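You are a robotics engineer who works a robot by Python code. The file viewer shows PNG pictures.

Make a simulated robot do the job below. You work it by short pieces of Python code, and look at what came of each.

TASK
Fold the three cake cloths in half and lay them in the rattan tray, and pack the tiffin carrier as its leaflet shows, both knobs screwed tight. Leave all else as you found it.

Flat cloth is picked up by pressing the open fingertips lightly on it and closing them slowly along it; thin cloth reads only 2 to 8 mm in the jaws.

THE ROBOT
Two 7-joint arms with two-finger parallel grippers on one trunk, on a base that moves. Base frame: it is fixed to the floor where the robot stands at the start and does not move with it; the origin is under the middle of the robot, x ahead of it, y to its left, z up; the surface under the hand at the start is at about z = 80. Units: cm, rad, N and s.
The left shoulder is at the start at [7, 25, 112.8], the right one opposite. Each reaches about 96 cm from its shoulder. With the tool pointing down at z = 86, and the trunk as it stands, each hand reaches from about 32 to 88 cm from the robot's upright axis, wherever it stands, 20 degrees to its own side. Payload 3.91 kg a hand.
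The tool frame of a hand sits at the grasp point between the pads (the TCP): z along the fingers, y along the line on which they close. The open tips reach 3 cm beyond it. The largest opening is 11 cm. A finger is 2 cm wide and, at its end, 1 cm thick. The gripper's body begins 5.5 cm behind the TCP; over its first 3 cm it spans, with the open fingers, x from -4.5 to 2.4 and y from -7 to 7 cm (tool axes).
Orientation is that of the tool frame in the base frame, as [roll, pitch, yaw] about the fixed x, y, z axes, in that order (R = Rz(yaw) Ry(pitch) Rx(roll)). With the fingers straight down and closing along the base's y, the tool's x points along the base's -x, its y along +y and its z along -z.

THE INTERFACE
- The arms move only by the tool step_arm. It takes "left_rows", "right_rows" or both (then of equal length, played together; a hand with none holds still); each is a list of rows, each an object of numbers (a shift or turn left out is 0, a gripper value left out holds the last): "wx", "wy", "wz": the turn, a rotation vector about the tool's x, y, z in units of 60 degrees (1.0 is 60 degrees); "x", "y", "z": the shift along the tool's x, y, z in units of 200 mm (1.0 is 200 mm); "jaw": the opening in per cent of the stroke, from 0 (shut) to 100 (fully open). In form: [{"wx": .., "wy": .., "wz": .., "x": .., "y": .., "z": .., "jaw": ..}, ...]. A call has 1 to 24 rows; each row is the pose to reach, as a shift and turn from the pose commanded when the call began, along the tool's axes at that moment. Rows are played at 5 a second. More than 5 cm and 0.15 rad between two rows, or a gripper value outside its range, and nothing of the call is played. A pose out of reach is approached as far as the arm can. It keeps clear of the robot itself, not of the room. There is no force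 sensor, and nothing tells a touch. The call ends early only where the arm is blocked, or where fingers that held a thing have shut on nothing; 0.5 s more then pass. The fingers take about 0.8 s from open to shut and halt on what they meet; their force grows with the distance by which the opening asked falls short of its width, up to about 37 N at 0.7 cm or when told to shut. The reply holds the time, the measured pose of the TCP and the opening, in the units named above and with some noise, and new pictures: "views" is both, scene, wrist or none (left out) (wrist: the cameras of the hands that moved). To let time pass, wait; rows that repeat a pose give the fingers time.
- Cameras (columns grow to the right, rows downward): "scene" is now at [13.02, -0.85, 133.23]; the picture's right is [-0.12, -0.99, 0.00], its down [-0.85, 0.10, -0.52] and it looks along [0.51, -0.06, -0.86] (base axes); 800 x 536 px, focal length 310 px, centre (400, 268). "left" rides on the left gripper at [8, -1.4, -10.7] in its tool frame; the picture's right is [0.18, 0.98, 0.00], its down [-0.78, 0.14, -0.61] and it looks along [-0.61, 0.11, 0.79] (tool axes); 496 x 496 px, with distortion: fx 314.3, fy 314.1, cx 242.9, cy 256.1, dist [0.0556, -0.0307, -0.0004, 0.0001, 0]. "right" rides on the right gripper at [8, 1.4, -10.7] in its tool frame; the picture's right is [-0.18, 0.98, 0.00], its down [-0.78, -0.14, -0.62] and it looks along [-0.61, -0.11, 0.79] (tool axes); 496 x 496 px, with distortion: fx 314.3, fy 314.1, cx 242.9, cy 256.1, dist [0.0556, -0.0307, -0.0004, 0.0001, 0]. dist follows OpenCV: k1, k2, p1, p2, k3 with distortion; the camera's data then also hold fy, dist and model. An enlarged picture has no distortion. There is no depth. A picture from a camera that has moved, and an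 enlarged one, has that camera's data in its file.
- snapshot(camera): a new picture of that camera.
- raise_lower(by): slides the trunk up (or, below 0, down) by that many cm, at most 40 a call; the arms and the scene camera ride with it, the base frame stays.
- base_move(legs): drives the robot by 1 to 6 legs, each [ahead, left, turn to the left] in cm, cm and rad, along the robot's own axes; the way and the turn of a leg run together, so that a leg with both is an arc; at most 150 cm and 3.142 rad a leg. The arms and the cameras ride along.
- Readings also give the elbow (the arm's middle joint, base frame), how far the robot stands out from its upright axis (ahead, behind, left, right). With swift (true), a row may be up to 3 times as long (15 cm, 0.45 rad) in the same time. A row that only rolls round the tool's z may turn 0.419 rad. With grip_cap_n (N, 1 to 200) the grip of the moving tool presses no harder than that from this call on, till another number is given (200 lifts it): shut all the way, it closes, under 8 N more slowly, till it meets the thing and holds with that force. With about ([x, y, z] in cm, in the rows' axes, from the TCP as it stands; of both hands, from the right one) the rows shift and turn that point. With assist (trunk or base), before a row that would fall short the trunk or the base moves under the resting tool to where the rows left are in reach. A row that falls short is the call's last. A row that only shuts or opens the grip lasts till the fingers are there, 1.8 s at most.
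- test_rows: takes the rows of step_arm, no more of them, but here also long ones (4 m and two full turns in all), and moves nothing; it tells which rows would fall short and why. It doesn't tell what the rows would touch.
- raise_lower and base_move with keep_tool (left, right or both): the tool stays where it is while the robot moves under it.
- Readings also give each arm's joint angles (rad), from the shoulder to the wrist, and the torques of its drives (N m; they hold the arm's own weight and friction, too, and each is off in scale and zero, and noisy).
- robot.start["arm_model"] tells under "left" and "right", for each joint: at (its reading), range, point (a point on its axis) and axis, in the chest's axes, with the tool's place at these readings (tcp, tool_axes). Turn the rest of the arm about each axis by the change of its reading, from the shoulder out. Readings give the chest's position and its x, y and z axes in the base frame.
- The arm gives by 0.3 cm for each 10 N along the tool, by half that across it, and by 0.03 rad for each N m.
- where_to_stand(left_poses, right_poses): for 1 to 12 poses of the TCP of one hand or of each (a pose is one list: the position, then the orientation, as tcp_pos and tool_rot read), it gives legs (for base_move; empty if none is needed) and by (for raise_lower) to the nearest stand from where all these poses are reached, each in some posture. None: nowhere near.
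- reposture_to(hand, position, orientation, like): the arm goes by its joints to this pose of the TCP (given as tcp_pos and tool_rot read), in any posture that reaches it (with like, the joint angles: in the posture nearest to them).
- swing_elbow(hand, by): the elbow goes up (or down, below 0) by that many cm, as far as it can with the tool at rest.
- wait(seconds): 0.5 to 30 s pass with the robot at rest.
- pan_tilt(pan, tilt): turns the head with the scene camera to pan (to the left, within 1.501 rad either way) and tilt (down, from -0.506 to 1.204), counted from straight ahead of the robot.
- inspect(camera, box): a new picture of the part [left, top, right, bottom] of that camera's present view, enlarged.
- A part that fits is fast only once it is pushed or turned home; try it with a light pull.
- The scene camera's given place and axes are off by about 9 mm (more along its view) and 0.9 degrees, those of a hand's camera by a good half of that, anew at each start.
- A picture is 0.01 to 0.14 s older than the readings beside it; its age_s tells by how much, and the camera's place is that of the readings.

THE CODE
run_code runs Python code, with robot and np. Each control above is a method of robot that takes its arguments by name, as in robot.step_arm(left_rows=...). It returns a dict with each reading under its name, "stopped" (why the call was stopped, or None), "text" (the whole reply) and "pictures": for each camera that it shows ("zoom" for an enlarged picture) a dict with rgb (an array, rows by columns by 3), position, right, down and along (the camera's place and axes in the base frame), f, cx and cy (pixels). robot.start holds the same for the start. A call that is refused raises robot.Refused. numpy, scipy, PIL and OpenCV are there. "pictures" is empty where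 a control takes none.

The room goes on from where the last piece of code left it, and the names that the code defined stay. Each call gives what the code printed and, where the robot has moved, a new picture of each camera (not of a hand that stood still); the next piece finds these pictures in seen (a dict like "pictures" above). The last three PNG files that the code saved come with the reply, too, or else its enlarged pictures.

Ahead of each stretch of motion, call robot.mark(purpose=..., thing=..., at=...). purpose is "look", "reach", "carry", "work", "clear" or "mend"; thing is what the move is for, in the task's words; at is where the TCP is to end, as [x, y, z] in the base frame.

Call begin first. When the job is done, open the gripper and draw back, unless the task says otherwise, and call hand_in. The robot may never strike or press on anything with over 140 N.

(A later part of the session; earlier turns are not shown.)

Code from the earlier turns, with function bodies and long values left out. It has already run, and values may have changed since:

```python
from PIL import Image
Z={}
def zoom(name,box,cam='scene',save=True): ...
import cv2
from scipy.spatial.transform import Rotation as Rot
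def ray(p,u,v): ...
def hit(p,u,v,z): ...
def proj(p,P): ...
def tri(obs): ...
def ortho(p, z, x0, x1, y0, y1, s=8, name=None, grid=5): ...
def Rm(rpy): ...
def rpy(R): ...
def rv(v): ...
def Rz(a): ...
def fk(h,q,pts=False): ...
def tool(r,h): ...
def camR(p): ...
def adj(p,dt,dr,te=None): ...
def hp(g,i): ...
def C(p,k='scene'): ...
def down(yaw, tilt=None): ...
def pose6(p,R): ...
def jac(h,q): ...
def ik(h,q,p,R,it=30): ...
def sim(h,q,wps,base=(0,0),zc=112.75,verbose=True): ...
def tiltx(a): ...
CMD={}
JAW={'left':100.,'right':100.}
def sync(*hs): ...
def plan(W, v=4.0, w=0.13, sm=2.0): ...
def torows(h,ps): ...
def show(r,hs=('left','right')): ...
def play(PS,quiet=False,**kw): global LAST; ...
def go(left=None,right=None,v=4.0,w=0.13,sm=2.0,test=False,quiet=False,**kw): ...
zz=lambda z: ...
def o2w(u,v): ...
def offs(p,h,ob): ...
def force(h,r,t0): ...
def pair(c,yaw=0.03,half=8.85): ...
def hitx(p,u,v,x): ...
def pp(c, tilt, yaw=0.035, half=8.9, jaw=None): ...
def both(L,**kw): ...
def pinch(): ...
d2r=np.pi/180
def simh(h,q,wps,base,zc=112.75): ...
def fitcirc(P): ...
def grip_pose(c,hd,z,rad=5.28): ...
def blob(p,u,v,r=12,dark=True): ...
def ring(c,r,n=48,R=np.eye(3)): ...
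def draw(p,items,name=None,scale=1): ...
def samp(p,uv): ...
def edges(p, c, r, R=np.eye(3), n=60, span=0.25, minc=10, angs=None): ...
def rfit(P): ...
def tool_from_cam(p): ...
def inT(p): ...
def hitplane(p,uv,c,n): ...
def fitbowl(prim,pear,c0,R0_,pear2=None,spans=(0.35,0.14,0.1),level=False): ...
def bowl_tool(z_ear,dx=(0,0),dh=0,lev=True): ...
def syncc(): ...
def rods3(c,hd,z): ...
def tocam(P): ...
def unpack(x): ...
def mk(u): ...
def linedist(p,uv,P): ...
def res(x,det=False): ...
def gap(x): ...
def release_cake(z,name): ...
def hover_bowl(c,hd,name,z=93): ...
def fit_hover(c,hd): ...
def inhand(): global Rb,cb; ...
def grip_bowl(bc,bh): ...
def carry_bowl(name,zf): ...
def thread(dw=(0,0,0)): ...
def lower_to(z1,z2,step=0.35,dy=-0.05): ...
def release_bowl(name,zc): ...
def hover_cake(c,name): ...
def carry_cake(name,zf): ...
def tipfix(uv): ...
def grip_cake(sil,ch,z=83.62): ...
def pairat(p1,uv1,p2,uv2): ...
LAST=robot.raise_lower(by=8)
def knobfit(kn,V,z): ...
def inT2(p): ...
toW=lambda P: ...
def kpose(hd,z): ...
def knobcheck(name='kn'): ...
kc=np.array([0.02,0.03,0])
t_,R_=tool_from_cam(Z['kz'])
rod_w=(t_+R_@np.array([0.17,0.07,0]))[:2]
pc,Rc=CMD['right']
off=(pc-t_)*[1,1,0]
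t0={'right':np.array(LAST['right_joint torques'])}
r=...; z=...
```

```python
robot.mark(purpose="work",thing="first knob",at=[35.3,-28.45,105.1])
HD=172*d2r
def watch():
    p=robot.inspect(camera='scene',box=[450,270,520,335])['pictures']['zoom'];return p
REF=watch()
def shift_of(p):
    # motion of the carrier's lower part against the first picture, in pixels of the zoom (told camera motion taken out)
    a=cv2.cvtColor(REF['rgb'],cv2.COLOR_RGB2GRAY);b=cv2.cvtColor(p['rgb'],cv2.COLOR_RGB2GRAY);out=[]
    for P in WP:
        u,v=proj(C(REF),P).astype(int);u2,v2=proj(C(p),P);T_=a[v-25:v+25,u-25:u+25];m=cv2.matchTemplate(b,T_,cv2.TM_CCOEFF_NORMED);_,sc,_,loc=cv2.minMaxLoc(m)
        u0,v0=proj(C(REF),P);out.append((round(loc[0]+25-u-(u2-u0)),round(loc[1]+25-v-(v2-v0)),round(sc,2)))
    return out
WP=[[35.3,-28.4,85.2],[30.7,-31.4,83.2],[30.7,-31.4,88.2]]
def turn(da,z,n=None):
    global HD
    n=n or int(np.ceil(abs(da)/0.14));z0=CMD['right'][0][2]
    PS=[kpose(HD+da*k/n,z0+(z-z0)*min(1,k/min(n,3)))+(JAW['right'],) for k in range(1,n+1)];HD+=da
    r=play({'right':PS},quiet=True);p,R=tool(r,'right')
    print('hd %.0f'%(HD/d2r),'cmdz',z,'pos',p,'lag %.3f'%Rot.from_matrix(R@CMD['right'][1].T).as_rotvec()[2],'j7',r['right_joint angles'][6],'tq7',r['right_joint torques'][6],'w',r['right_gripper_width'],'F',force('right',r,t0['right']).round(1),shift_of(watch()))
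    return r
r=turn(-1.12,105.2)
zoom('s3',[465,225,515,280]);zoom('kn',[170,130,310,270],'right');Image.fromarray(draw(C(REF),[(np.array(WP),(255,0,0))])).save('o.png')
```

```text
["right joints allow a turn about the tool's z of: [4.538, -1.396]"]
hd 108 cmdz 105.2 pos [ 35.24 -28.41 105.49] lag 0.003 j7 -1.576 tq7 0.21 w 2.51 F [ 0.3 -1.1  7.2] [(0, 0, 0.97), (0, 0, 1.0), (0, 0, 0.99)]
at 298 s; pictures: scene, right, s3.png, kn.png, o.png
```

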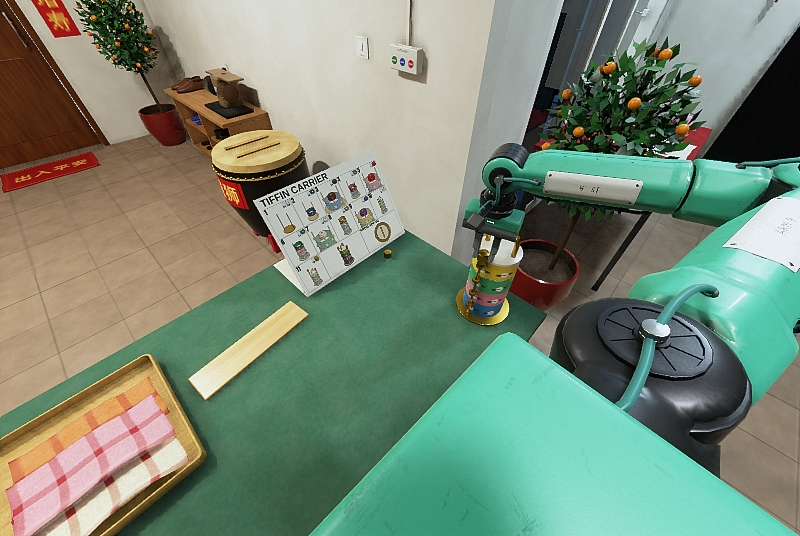

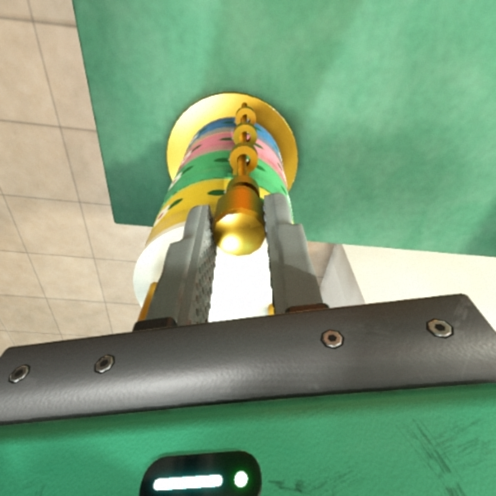

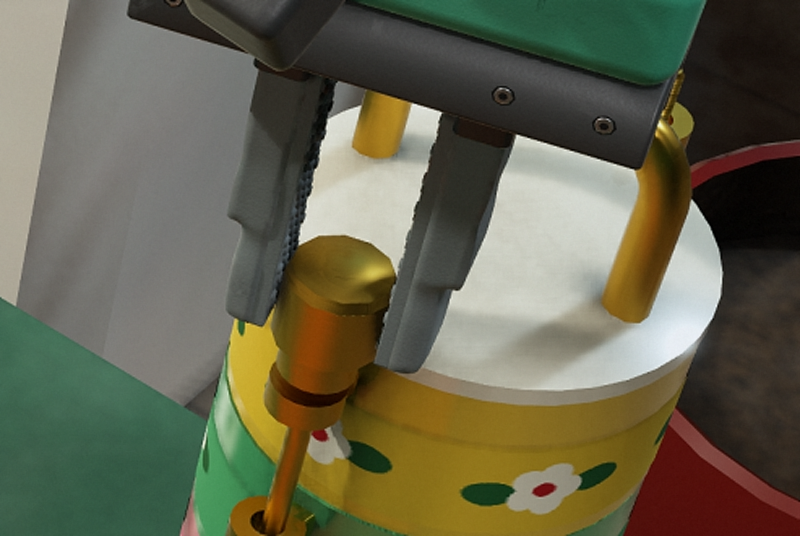

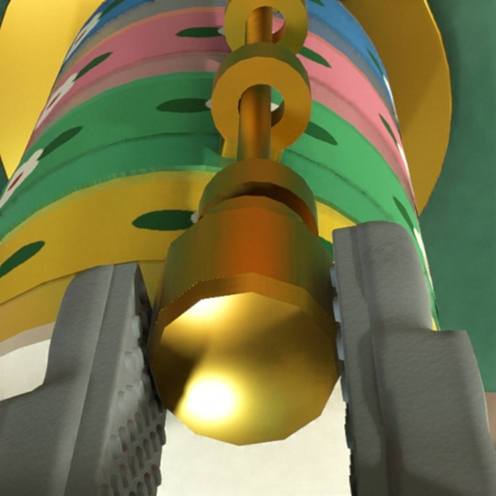

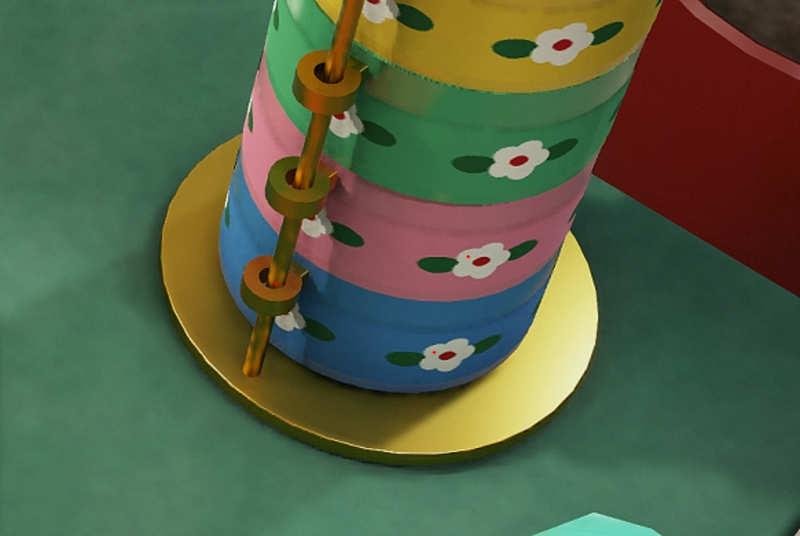

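```python
def zt_(): return tool_from_cam(robot.snapshot(camera='right')['pictures']['right'])[0]
def stroke(z,step=1.12,lim=2.88):
    while LAST['right_joint angles'][6]<lim-0.1:
        da=min(step,lim-LAST['right_joint angles'][6]);r=turn(-da,z);sh=shift_of(watch());print('   told',zt_())
        if r['stopped'] or max(abs(sh[1][0]),abs(sh[1][1]))>4 or r['right_joint torques'][6]>0.42: return 'resists'
    return 'end'
print(zt_());print(stroke(105.15,step=0.98))
zoom('s3',[465,225,515,280]);zoom('kn',[170,130,310,270],'right')
```

```text
[ 35.279 -28.425 105.494]
["right joints allow a turn about the tool's z of: [3.491, -2.269]"]
hd 52 cmdz 105.15 pos [ 35.23 -28.4  105.47] lag 0.002 j7 -0.593 tq7 0.17 w 2.51 F [ 0.8 -1.6  6.9] [(0, 0, 0.94), (0, 0, 0.98), (0, 0, 0.98)]
   told [ 35.285 -28.357 105.476]
["right joints allow a turn about the tool's z of: [2.618, -3.316]"]
hd -4 cmdz 105.15 pos [ 35.24 -28.4  105.45] lag 0.000 j7 0.387 tq7 0.09 w 2.51 F [-1.6 -2.   8.1] [(0, 0, 0.95), (0, -1, 0.99), (0, 0, 0.99)]
   told [ 35.332 -28.354 105.431]
["right joints allow a turn about the tool's z of: [1.571, -4.363]"]
hd -61 cmdz 105.15 pos [ 35.24 -28.39 105.43] lag 0.001 j7 1.367 tq7 0.21 w 2.51 F [-0.9 -1.3  7.2] [(0, 0, 0.95), (0, 0, 0.99), (0, 0, 0.99)]
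   told [ 35.367 -28.388 105.403]
["right joints allow a turn about the tool's z of: [0.524, -5.236]"]
hd -117 cmdz 105.15 pos [ 35.26 -28.39 105.41] lag -0.003 j7 2.349 tq7 0.28 w 2.51 F [-0.7 -0.5  5.4] [(0, 0, 0.97), (0, 0, 0.99), (0, 0, 0.99)]
   told [ 35.368 -28.409 105.396]
["right joints allow a turn about the tool's z of: [0.0, -5.76]"]
hd -147 cmdz 105.15 pos [ 35.27 -28.4  105.4 ] lag 0.005 j7 2.873 tq7 0.19 w 2.51 F [-0.3 -1.1  5.2] [(0, 0, 0.96), (0, 0, 1.0), (0, 0, 1.0)]
   told [ 35.357 -28.437 105.373]
end
at 306 s; pictures: scene, right, s3.png, kn.png
```

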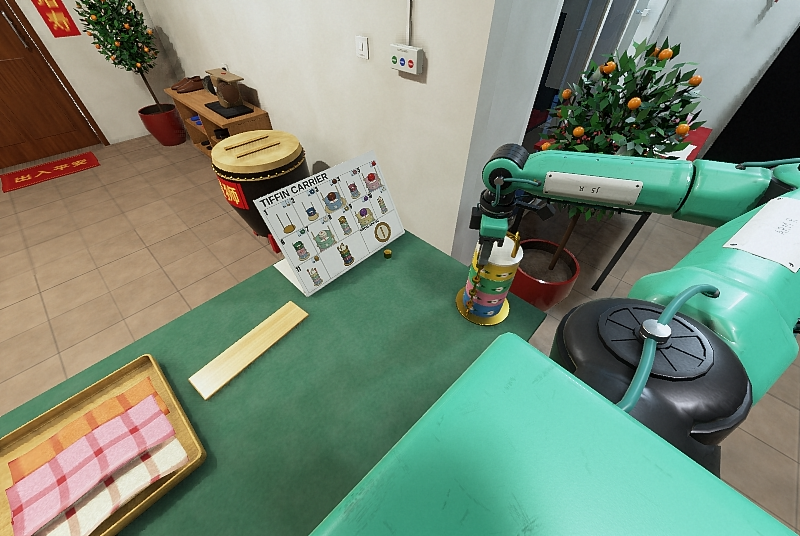

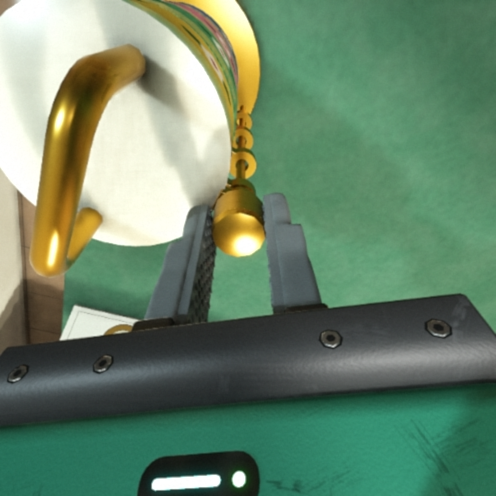

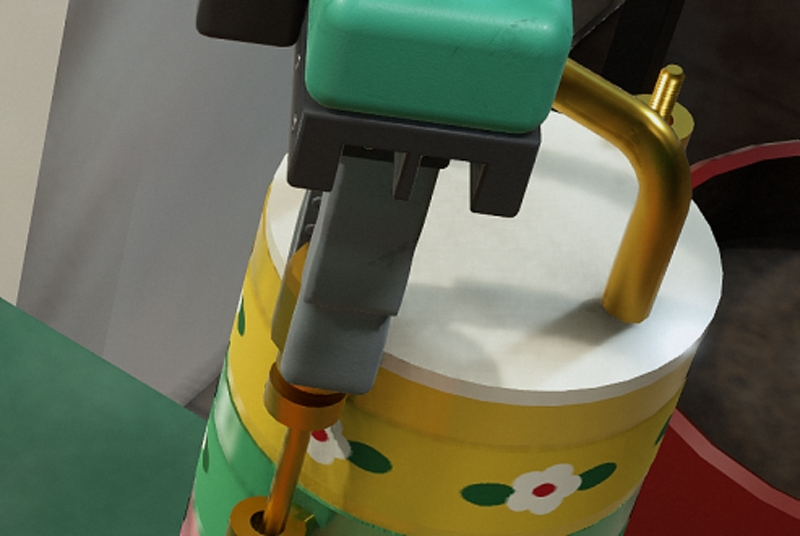

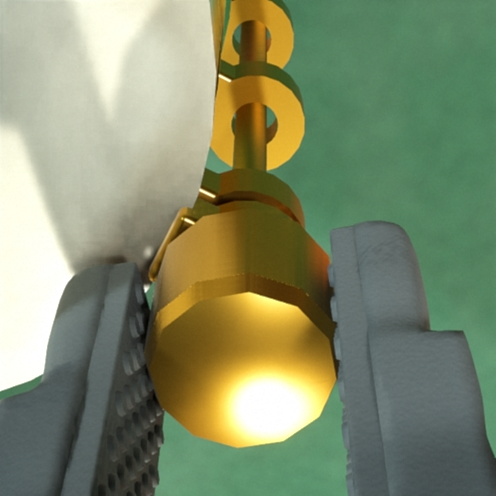

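```python
def rewind(z,j_end=-2.88):
    global HD
    p,R=CMD['right'];p=np.r_[p[:2],z]
    play({'right':[(p,R,34)]},quiet=True)
    tot=LAST['right_joint angles'][6]-j_end;n=int(np.ceil(tot/0.40))+1
    s_=np.cumsum([0.5]+[1]*(n-2)+[0.5]);s_=s_/s_[-1]*tot
    rows=[dict(wz=float(-a/(np.pi/3)),jaw=34.) for a in s_]
    t=robot.test_rows(right_rows=rows)
    if 'every row' not in t['text']: print(t['text']);return False
    r=robot.step_arm(right_rows=rows);globals()['LAST']=r
    if r['stopped']: print(r['text']);return False
    HD+=tot;CMD['right']=(p,R@Rz(-tot));print('rewound',r['right_joint angles'][6],r['right_tcp_pos'],'lag',Rot.from_matrix(tool(r,'right')[1]@CMD['right'][1].T).as_rotvec())
    zoom('open',[170,130,310,270],'right')
    r=play({'right':[(p,CMD['right'][1],0)]},quiet=True);print('w',r['right_gripper_width'],r['right_tcp_pos'],zt_());return True
kc=np.zeros(3);AX=CMD['right'][0][:2].copy()
if rewind(105.25):
    t0={'right':np.array(LAST['right_joint torques'])}
    r=turn(-2.9,105.12,n=21);print(zt_())
    print(stroke(105.02,step=0.72))
zoom('s3',[465,225,515,280]);zoom('kn',[170,130,310,270],'right')
```

```text
["right joints allow a turn about the tool's z of: [0.0, -5.76]"]
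rewound -2.885 [35.34, -28.42, 105.28] lag [-0.001 -0.002  0.002]
["right joints allow a turn about the tool's z of: [5.76, 0.0]"]
w 2.44 [35.3, -28.41, 105.28] [ 35.382 -28.457 105.253]
["right joints allow a turn about the tool's z of: [2.967, -2.967]"]
hd 17 cmdz 105.12 pos [ 35.19 -28.42 105.21] lag -0.003 j7 0.017 tq7 0.21 w 2.44 F [-4.6 -0.9  3.8] [(-1, 0, 0.96), (0, 0, 0.99), (0, 0, 0.99)]
[ 35.281 -28.373 105.193]
["right joints allow a turn about the tool's z of: [2.269, -3.665]"]
hd -24 cmdz 105.02 pos [ 35.19 -28.37 105.2 ] lag -0.003 j7 0.738 tq7 0.2 w 2.42 F [-3.3 -1.2  5.6] [(0, 0, 0.98), (0, 0, 1.0), (0, 0, 1.0)]
   told [ 35.314 -28.338 105.165]
["right joints allow a turn about the tool's z of: [1.396, -4.363]"]
hd -66 cmdz 105.02 pos [ 35.22 -28.34 105.17] lag -0.004 j7 1.459 tq7 0.24 w 2.42 F [-3.2 -0.   4.7] [(0, 0, 0.97), (0, 0, 1.0), (0, 0, 1.0)]
   told [ 35.356 -28.35  105.163]
["right joints allow a turn about the tool's z of: [0.698, -5.061]"]
hd -107 cmdz 105.02 pos [ 35.26 -28.34 105.16] lag -0.005 j7 2.18 tq7 0.17 w 2.42 F [-0.2 -0.8  3.2] [(0, -1, 0.96), (0, 0, 0.99), (-1, 0, 0.99)]
   told [ 35.388 -28.37  105.142]
["right joints allow a turn about the tool's z of: [0.0, -5.76]"]
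hd -147 cmdz 105.02 pos [ 35.29 -28.37 105.14] lag 0.000 j7 2.873 tq7 0.2 w 2.42 F [2.3 1.1 3.3] [(-1, 0, 0.94), (0, 0, 1.0), (0, 0, 1.0)]
   told [ 35.406 -28.417 105.139]
end
at 321 s; pictures: scene, open.png, s3.png, kn.png
```

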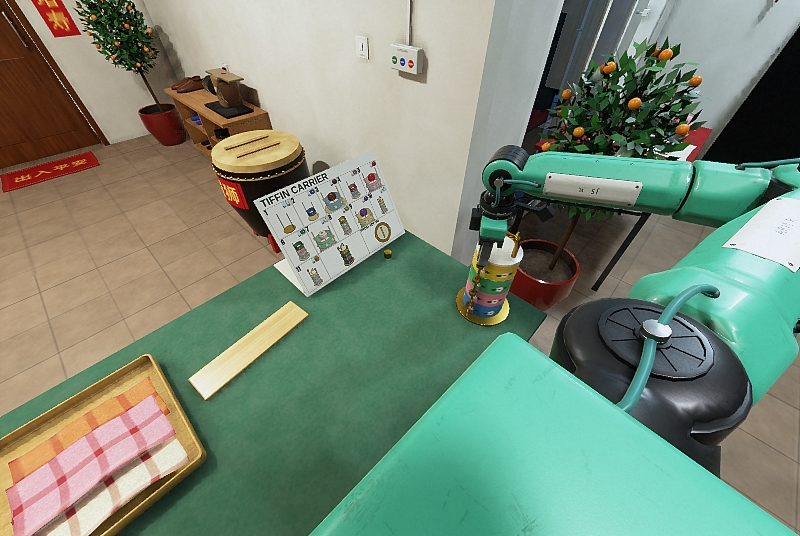

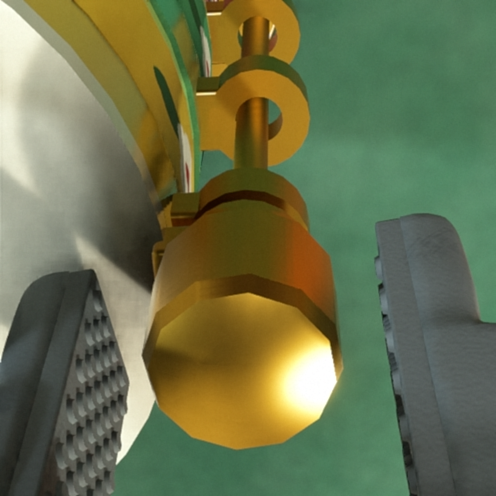

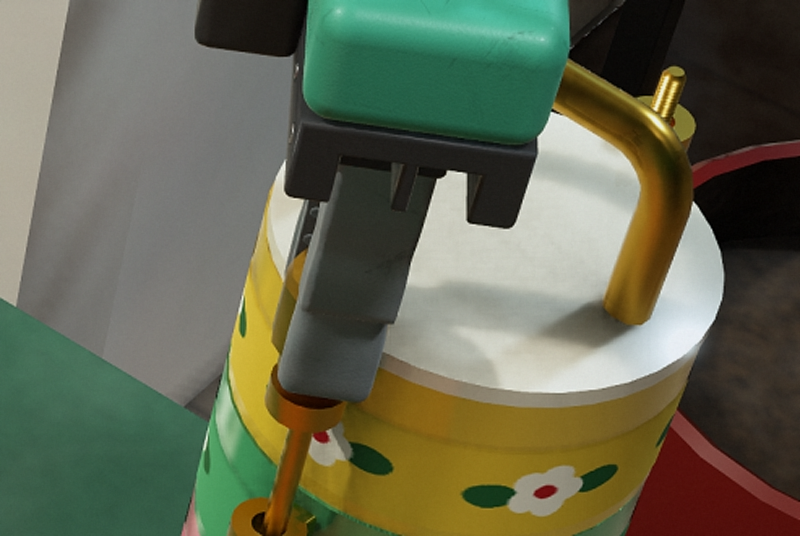

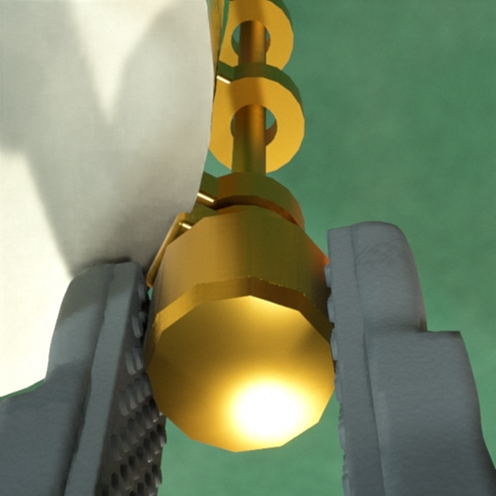

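```python
if rewind(105.2):
    t0={'right':np.array(LAST['right_joint torques'])}
    print(stroke(105.02,step=0.72))
zoom('s3',[465,225,515,280]);zoom('kn',[170,130,310,270],'right')
```

```text
["right joints allow a turn about the tool's z of: [0.0, -5.76]"]
rewound -2.88 [35.28, -28.46, 105.17] lag [-0.001 -0.002  0.002]
["right joints allow a turn about the tool's z of: [5.76, 0.0]"]
w 2.44 [35.26, -28.41, 105.16] [ 35.373 -28.447 105.17 ]
["right joints allow a turn about the tool's z of: [5.061, -0.698]"]
hd 141 cmdz 105.02 pos [ 35.25 -28.43 105.14] lag 0.002 j7 -2.159 tq7 0.25 w 2.44 F [ 1.6 -2.6  3. ] [(0, -1, 0.94), (0, 0, 0.99), (-1, 0, 0.99)]
   told [ 35.308 -28.473 105.157]
["right joints allow a turn about the tool's z of: [4.363, -1.571]"]
hd 100 cmdz 105.02 pos [ 35.23 -28.44 105.13] lag -0.002 j7 -1.436 tq7 0.15 w 2.44 F [ 2.2 -2.1  1.2] [(0, 0, 0.96), (-1, 0, 0.99), (-1, 0, 0.99)]
   told [ 35.285 -28.441 105.134]
["right joints allow a turn about the tool's z of: [3.665, -2.269]"]
hd 59 cmdz 105.02 pos [ 35.21 -28.43 105.11] lag -0.004 j7 -0.714 tq7 0.11 w 2.44 F [ 2.5 -2.4  1.9] [(0, 0, 0.96), (-1, 0, 0.98), (0, 0, 0.99)]
   told [ 35.273 -28.386 105.116]
["right joints allow a turn about the tool's z of: [2.967, -2.967]"]
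hd 18 cmdz 105.02 pos [ 35.2  -28.41 105.1 ] lag -0.003 j7 0.007 tq7 0.16 w 2.42 F [ 0.4 -1.4  1.8] [(-1, 0, 0.96), (0, 0, 0.99), (0, 0, 0.99)]
   told [ 35.305 -28.353 105.106]
["right joints allow a turn about the tool's z of: [2.269, -3.665]"]
hd -24 cmdz 105.02 pos [ 35.22 -28.39 105.11] lag -0.006 j7 0.728 tq7 0.11 w 2.42 F [-0.5 -1.5  2.7] [(0, -1, 0.95), (-1, 0, 0.99), (-1, 0, 0.99)]
   told [ 35.344 -28.346 105.089]
["right joints allow a turn about the tool's z of: [1.571, -4.363]"]
hd -65 cmdz 105.02 pos [ 35.24 -28.38 105.1 ] lag -0.003 j7 1.447 tq7 0.11 w 2.42 F [-0.8 -0.8  2.5] [(-1, 0, 0.98), (-1, 0, 0.99), (0, 0, 0.99)]
   told [ 35.371 -28.361 105.069]
["right joints allow a turn about the tool's z of: [0.698, -5.061]"]
hd -106 cmdz 105.02 pos [ 35.26 -28.38 105.09] lag -0.004 j7 2.166 tq7 0.26 w 2.42 F [-1.2 -1.4 -0.3] [(0, 0, 0.97), (-1, 0, 1.0), (-1, 0, 0.99)]
   told [ 35.38  -28.392 105.066]
["right joints allow a turn about the tool's z of: [0.0, -5.76]"]
hd -147 cmdz 105.02 pos [ 35.27 -28.39 105.07] lag 0.002 j7 2.876 tq7 0.17 w 2.42 F [ 0.5 -3.4 -0.3] [(-1, -1, 0.95), (-1, 0, 1.0), (-1, 0, 0.99)]
   told [ 35.387 -28.421 105.063]
end
at 339 s; pictures: scene, open.png, s3.png, kn.png
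```

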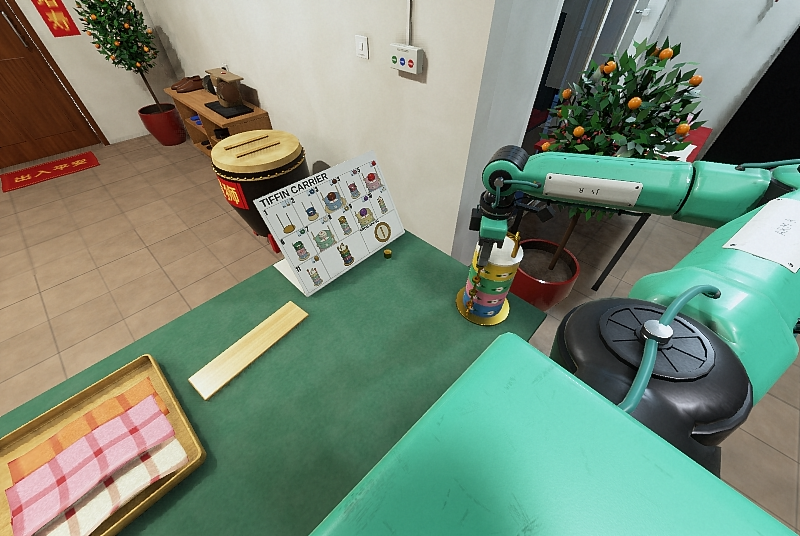

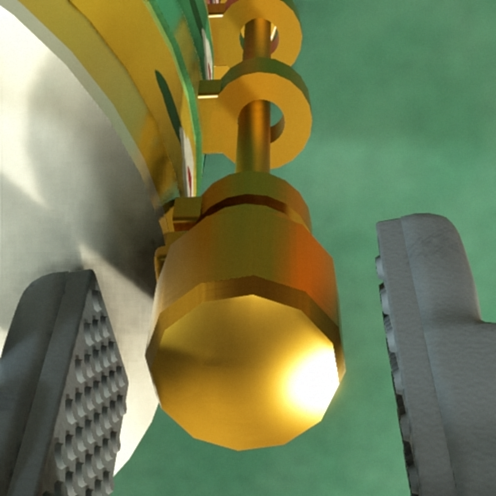

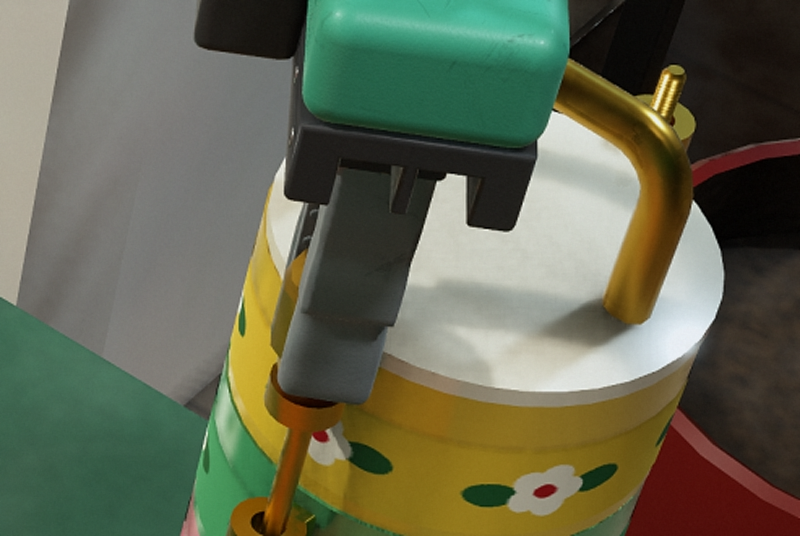

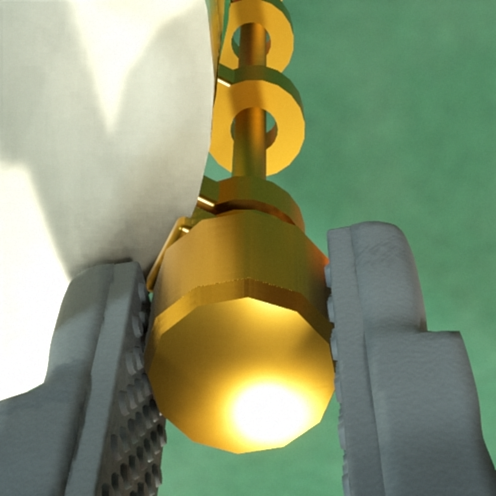

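```python
if rewind(105.15):
    t0={'right':np.array(LAST['right_joint torques'])}
    print(stroke(105.07,step=0.42))
zoom('s3',[465,225,515,280]);zoom('kn',[170,130,310,270],'right')
```

```text
["right joints allow a turn about the tool's z of: [0.0, -5.76]"]
rewound -2.878 [35.21, -28.33, 105.11] lag [ 0.001  0.    -0.001]
["right joints allow a turn about the tool's z of: [5.76, 0.0]"]
w 2.51 [35.25, -28.41, 105.12] [ 35.33  -28.453 105.112]
["right joints allow a turn about the tool's z of: [5.411, -0.524]"]
hd 159 cmdz 105.07 pos [ 35.25 -28.41 105.12] lag 0.001 j7 -2.461 tq7 0.21 w 2.51 F [-0.6 -1.6  2.1] [(0, 0, 0.94), (-1, 0, 0.98), (-1, 0, 0.98)]
   told [ 35.321 -28.45  105.128]
["right joints allow a turn about the tool's z of: [4.887, -0.873]"]
hd 135 cmdz 105.07 pos [ 35.25 -28.42 105.11] lag -0.004 j7 -2.039 tq7 0.13 w 2.51 F [ 1.1 -1.2  0.4] [(0, 0, 0.95), (0, 0, 0.98), (0, 0, 0.98)]
   told [ 35.286 -28.44  105.1  ]
["right joints allow a turn about the tool's z of: [4.538, -1.396]"]
hd 111 cmdz 105.07 pos [ 35.24 -28.41 105.1 ] lag -0.001 j7 -1.62 tq7 0.18 w 2.51 F [ 2.  -0.8  0.7] [(0, -1, 0.95), (0, 0, 0.98), (-1, 0, 0.99)]
   told [ 35.265 -28.413 105.098]
["right joints allow a turn about the tool's z of: [4.189, -1.745]"]
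hd 87 cmdz 105.07 pos [ 35.24 -28.41 105.1 ] lag -0.001 j7 -1.201 tq7 0.2 w 2.51 F [ 1.2 -1.1  1.2] [(0, 0, 0.95), (-1, 0, 0.98), (-1, 1, 0.99)]
   told [ 35.257 -28.389 105.104]
["right joints allow a turn about the tool's z of: [3.665, -2.094]"]
hd 63 cmdz 105.07 pos [ 35.24 -28.41 105.09] lag 0.004 j7 -0.785 tq7 0.33 w 2.51 F [ 2.3 -0.4  0.1] [(0, 0, 0.95), (-1, 1, 0.98), (-1, 0, 0.99)]
   told [ 35.274 -28.372 105.092]
["right joints allow a turn about the tool's z of: [3.316, -2.618]"]
hd 38 cmdz 105.07 pos [ 35.29 -28.37 105.08] lag 0.002 j7 -0.36 tq7 0.39 w 2.46 F [ 1.6  1.5 -0.2] [(0, 0, 0.93), (0, 0, 0.98), (-1, 1, 0.98)]
   told [ 35.346 -28.293 105.072]
["right joints allow a turn about the tool's z of: [2.793, -2.967]"]
hd 14 cmdz 105.07 pos [ 35.3  -28.39 105.08] lag 0.014 j7 0.049 tq7 0.63 w 2.4 F [ 1.1 -0.8  1.3] [(-1, 1, 0.93), (-1, 1, 1.0), (0, 1, 0.99)]
   told [ 35.379 -28.307 105.052]
resists
at 350 s; pictures: scene, right, open.png, s3.png, kn.png
```

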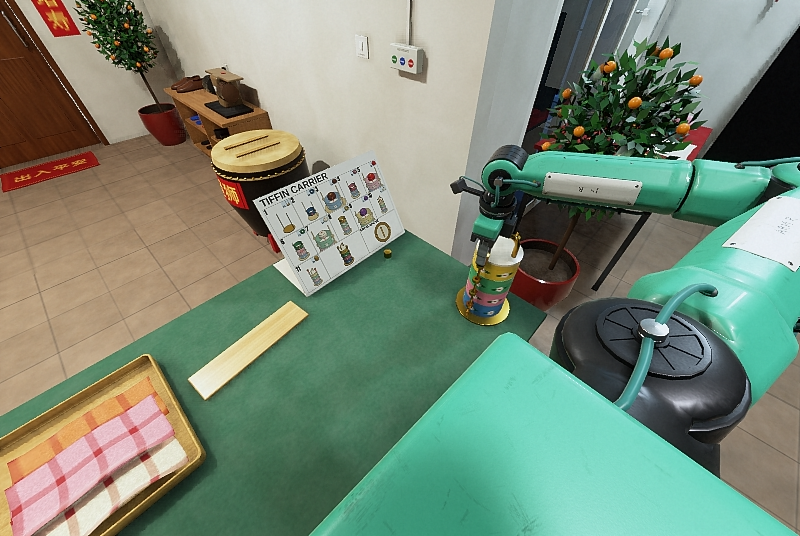

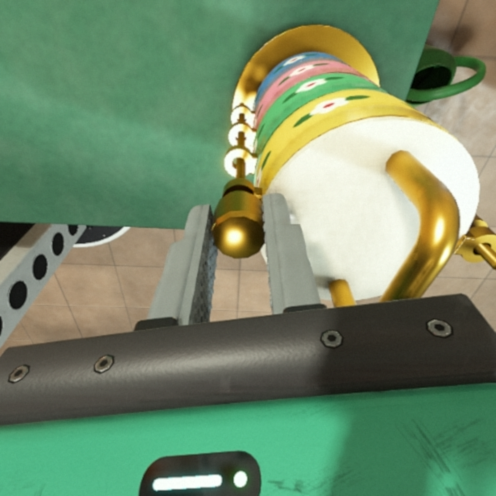

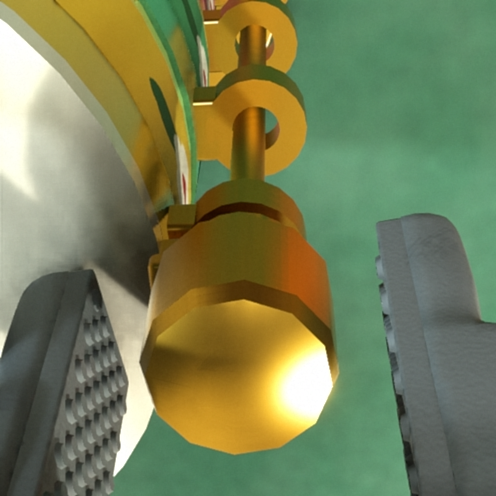

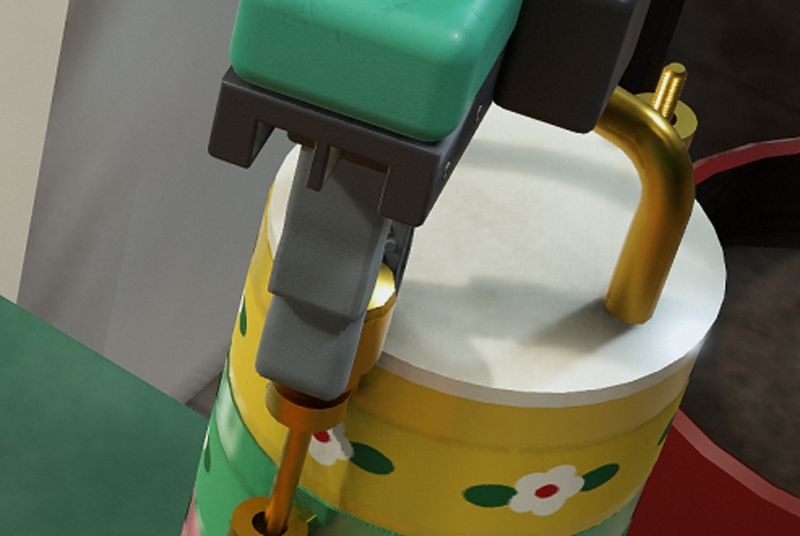

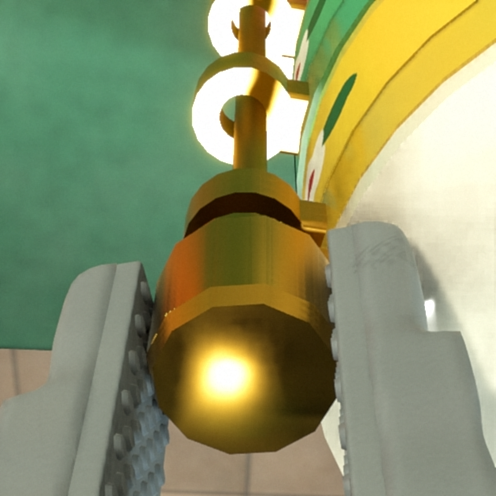

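```python
k0=Z['kn'];zoom('kz0',[205,190,285,270],'right',save=False)
r=turn(-0.14,105.07,n=2)
zoom('kz1',[205,190,285,270],'right',save=False);zoom('s3',[465,225,515,280])
Image.fromarray(np.hstack([Z['kz0']['rgb'],Z['kz1']['rgb']])).save('o.png')
```

```text
["right joints allow a turn about the tool's z of: [2.793, -3.142]"]
hd 6 cmdz 105.07 pos [ 35.25 -28.4  105.07] lag 0.013 j7 0.19 tq7 0.58 w 2.44 F [ 0.9 -0.5  0.9] [(0, 1, 0.96), (0, 0, 0.99), (0, 1, 0.99)]
at 351 s; pictures: scene, right, s3.png, o.png
```

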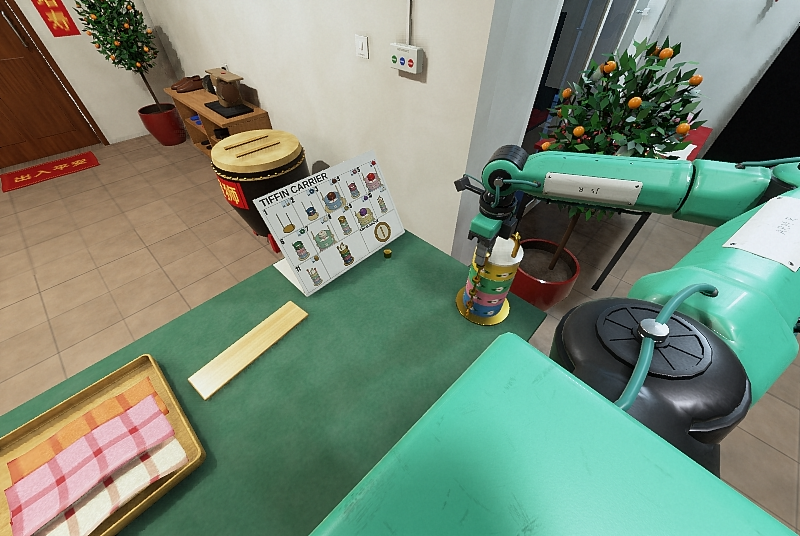

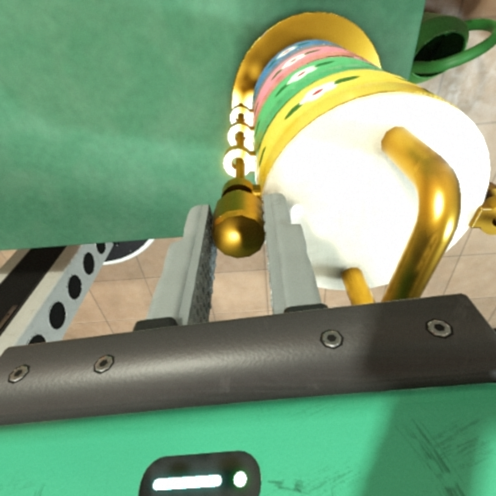

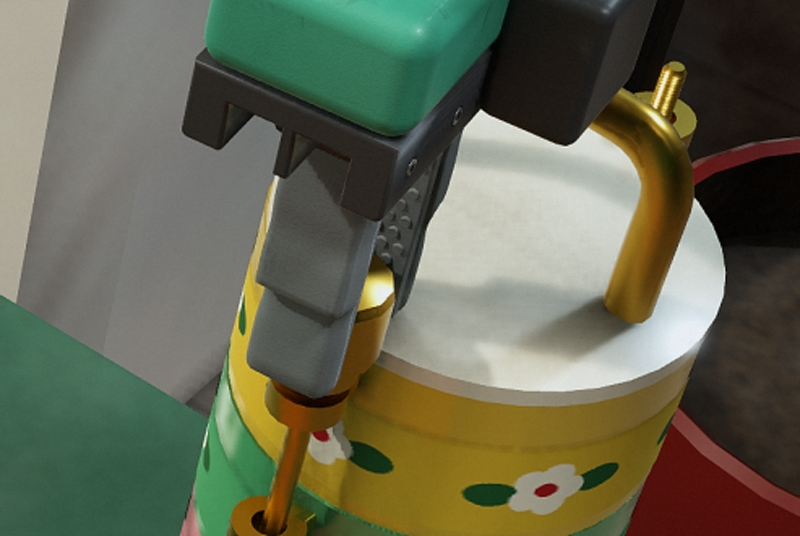

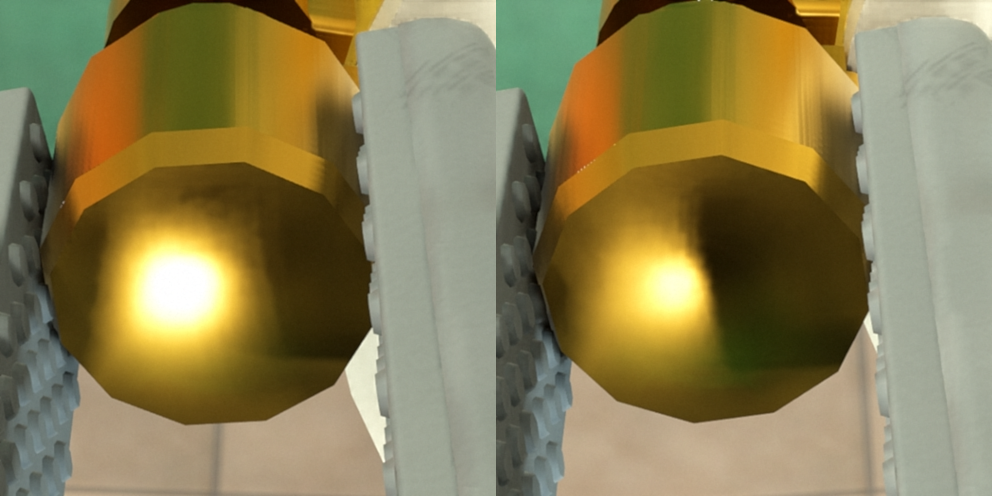

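```python
def facet(name,V):
    p=C(Z[name],'right2');c,r,fl=knobfit(p,V,103.75);print(name,c,r,'flat normal (world)',fl)
facet('kz0',[(244,162),(156,168),(82,209),(320,192),(186,424),(267,420),(112,398),(333,386)])
facet('kz1',[(225,156),(137,168),(70,213),(304,182),(198,423),(279,412),(121,400),(343,372)])
facet('open',[(244,299),(203,304),(168,327),(286,312),(318,341),(332,379),(319,418),(282,446),(235,454),(192,443),(160,412),(151,369)])
```

```text
kz0 [ 35.312 -28.345] 1.1945899709550651 flat normal (world) 9.4597846862248
kz1 [ 35.308 -28.335] 1.195517487017854 flat normal (world) 6.727423523828659
open [ 35.379 -28.445] 1.187559197506909 flat normal (world) 4.538728586128327
at 351 s; pictures: none, as the robot has not moved
```

```python
def autofacet(name,zk=103.75):
    p=C(Z[name],'right2');t_,R_=tool_from_cam(Z[name]);best=None
    def poly(c,ph,r):
        a=ph+np.arange(12)*np.pi/6;P=np.c_[c[0]+r*np.cos(a),c[1]+r*np.sin(a)];Q=np.roll(P,-1,0)
        pts=np.concatenate([P+(Q-P)*s for s in (.08,.25,.5,.75,.92)]);n=np.tile(np.c_[np.cos(a+np.pi/12),np.sin(a+np.pi/12)],(5,1));return pts,n
    def score(c,ph,r):
        pts,n=poly(c,ph,r);f=lambda d:samp(p,proj(p,np.c_[pts+n*d,np.full(len(pts),zk)])[None])[0]
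        return np.nanmean(np.minimum(np.linalg.norm(f(.012)-f(-.012),axis=1),45))
    from scipy.optimize import minimize
    for dx in np.arange(-.16,.161,.02):
        for dy in np.arange(-.16,.161,.02):
            for ph in np.arange(0,30,5)*d2r:
                s=score(AXk+[dx,dy],ph,1.193)
                if best is None or s>best[0]: best=(s,AXk+[dx,dy],ph)
    o=minimize(lambda x:-score(x[:2],x[2]*5,x[3]),np.r_[best[1],best[2]/5,1.193],method='Nelder-Mead',options=dict(initial_simplex=np.r_[best[1],best[2]/5,1.193]+np.vstack([np.zeros(4),np.eye(4)*.01])))
    print(name,'score %.1f'%-o.fun,o.x[:2],'r %.3f'%o.x[3],'flat normal %.1f'%((o.x[2]*5/d2r+15)%30))
AXk=np.array([35.32,-28.36])
autofacet('kz0');autofacet('kz1')
r=turn(-0.28,105.07,n=3)
zoom('kz2',[205,190,285,270],'right');autofacet('kz2')
```

```text
kz0 score 39.8 [ 35.309 -28.345] r 1.197 flat normal 8.4
kz1 score 39.4 [ 35.309 -28.345] r 1.200 flat normal 6.5
["right joints allow a turn about the tool's z of: [2.443, -3.491]"]
hd -10 cmdz 105.07 pos [ 35.29 -28.39 105.05] lag 0.007 j7 0.475 tq7 0.45 w 2.51 F [0.1 0.  0.4] [(0, 1, 0.94), (-1, 0, 0.99), (0, 1, 0.99)]
kz2 score 38.4 [ 35.337 -28.337] r 1.199 flat normal 5.5
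at 352 s; pictures: scene, right, kz2.png
```

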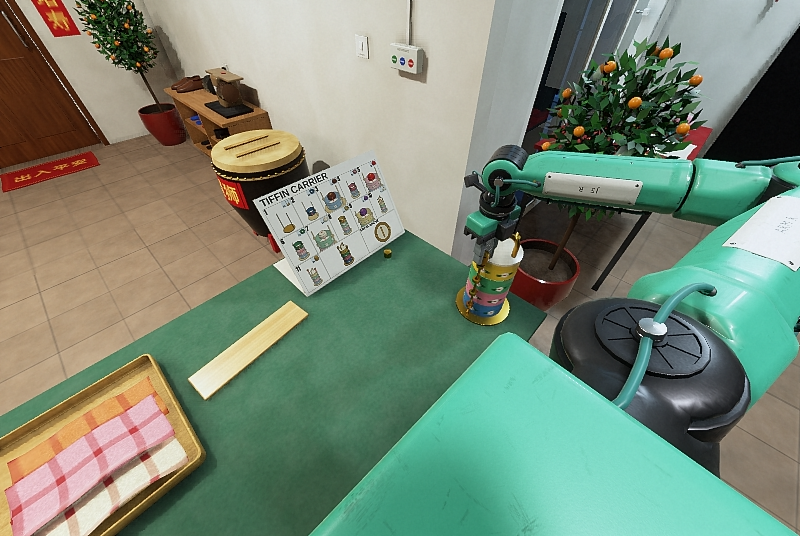

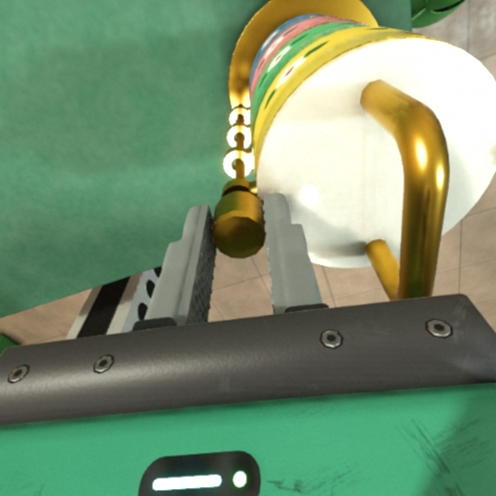

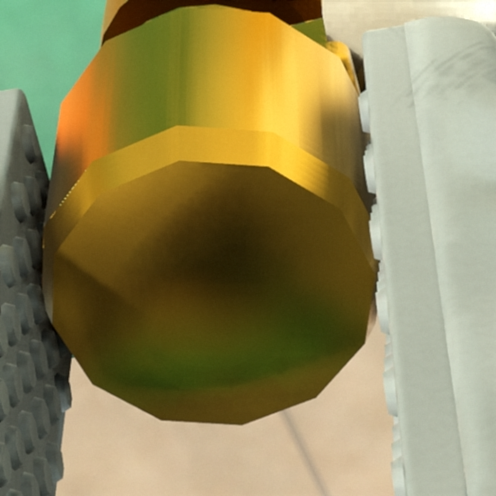

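```python
def pull(dz=0.22):
    p,R=CMD['right'];z0=zt_()[2];t0={'right':np.array(LAST['right_joint torques'])}
    r=go(right=[(p+zz(dz),R)],sm=0,quiet=True);print('pull: rose',zt_()[2]-z0,'of',dz,'F',force('right',r,t0['right']));return zt_()[2]-z0
if pull()<0.12:
    robot.mark(purpose="clear",thing="first knob",at=[35.3,-28.4,113])
    p,R=CMD['right']
    play({'right':[(p,R,34)]},quiet=True)
    go(right=[(p+zz(7.5),R,34)],v=3,sm=1.5,quiet=True)
    syncc();zoom('s3',[465,225,515,280]);zoom('kn',[150,90,400,300],'right')
    R90=down(90*d2r)
    simh('right',LAST['right_joint angles'],[([50,-28.5,114],down(45*d2r)),([66,-28.6,102],R90),([68.6,-28.65,89],R90),([68.6,-28.65,83.2],R90)],(-0.8,27),LAST['chest position'][2])
```

```text
["right joints allow a turn about the tool's z of: [2.443, -3.491]"]
pull: rose 0.009218283951071271 of 0.22 F [ 2.372 -0.329 -7.363]
["right joints allow a turn about the tool's z of: [2.443, -3.491]"]
["right joints allow a turn about the tool's z of: [2.443, -3.491]"]
[ 50. -28. 114.] err 0.00 [ 1.47  1.42 -1.34  1.71 -1.56  1.71 -0.49] elb [ 14. -37. 128.] fore 14 slope -8
[ 66. -29. 102.] err 0.00 [ 1.36  1.   -1.42  1.12 -1.66  1.5  -1.46] elb [ 29. -31. 124.] fore 3 slope 4
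[ 69. -29.  89.] err 0.00 [ 1.2   0.83 -1.44  0.82 -1.65  1.3  -1.59] elb [ 33. -26. 118.] fore -4 slope 16
[ 69. -29.  83.] err 0.00 [ 1.13  0.74 -1.44  0.67 -1.64  1.21 -1.66] elb [ 34. -24. 115.] fore -8 slope 21
at 354 s; pictures: scene, right, s3.png, kn.png
```

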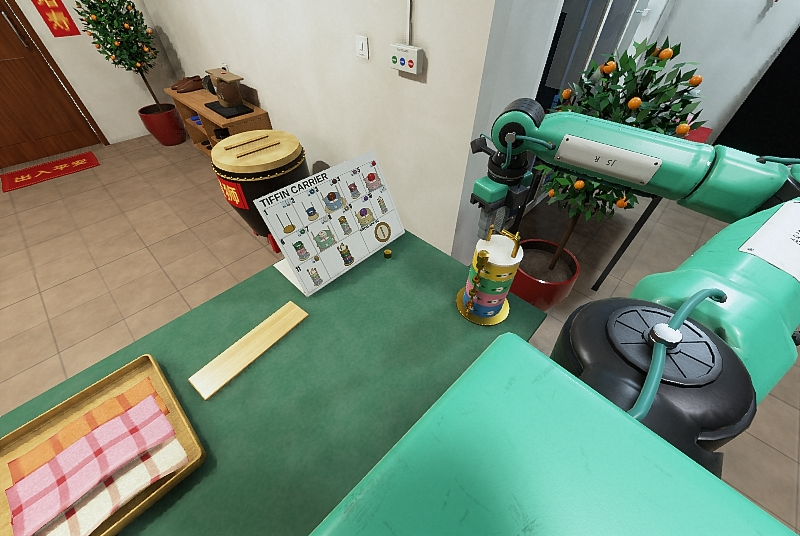

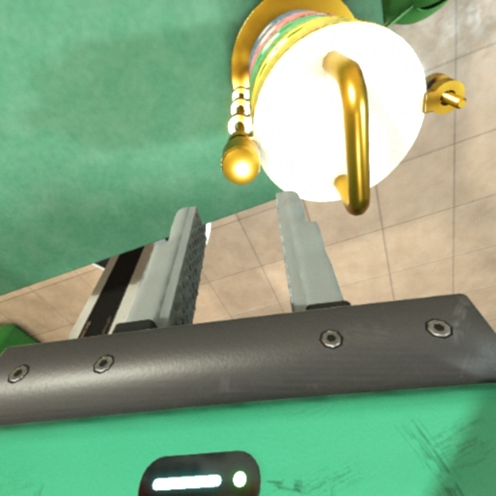

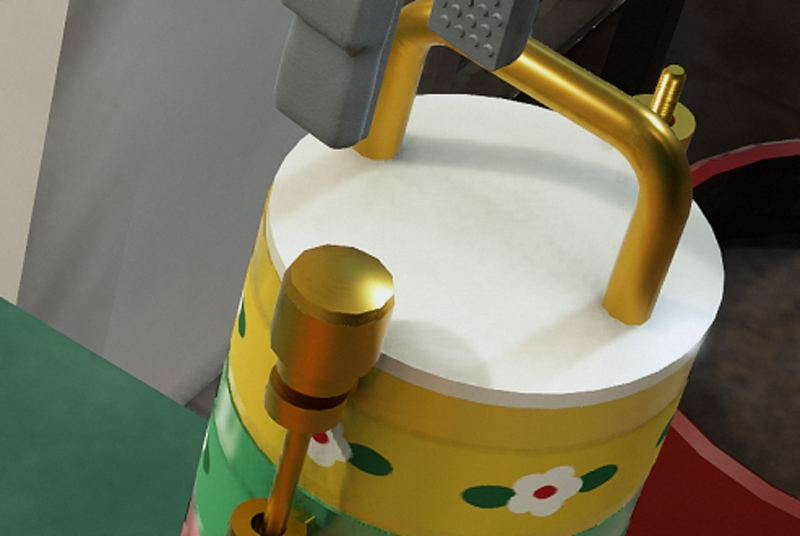

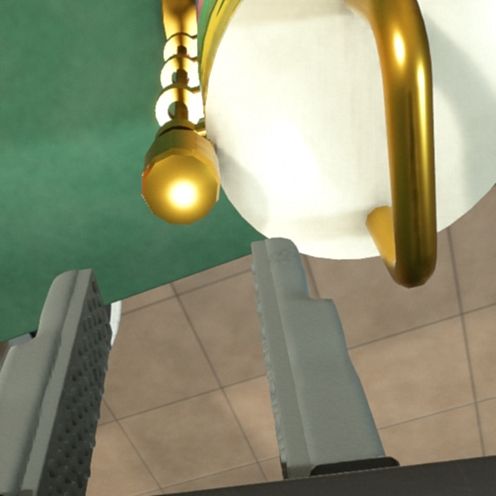

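```python
kk=C(Z['kA']);print([hit(kk,*uv,79.95) for uv in [(0,316),(240,158),(478,0)]])
R150=down(150*d2r);kA=np.array([68.6,-28.7,0])
W=[([46,-28.5,113.5],down(45*d2r),34),([63,-28.6,103],down(125*d2r)),(kA+zz(95),R150),(kA+zz(89),R150)]
t=go(right=W+[(kA+zz(83.2),R150)],test=True)
if 'every row' in t['text']:
    robot.mark(purpose="reach",thing="second knob",at=[68.6,-28.7,83.2])
    go(right=W,v=4,w=0.145,sm=2)
    zoom('kn',[180,110,300,230],'right');zoom('el',[370,130,570,330])
```

```text
[array([ 72.589, -18.986,  79.95 ]), array([ 72.989, -29.056,  79.95 ]), array([ 73.479, -40.162,  79.95 ])]
27 every row is in reach
["right joints allow a turn about the tool's z of: [5.585, -0.349]"]
t 359.4 rows 23
r [ 68.51 -28.85  88.91] rot [-3.14  -0.003  2.616] w 3.72 d [-0.09 -0.15 -0.09] dr [ 0.     0.003 -0.002] 
  q [1.216, 0.841, -1.463, 0.845, -1.644, 1.299, -2.62] elb [32.6, -26.69, 118.39] tq [21.54, 5.17, 4.35, 4.44, -0.57, 0.21, 0.26]
at 359 s; pictures: scene, right, kn.png, el.png
```

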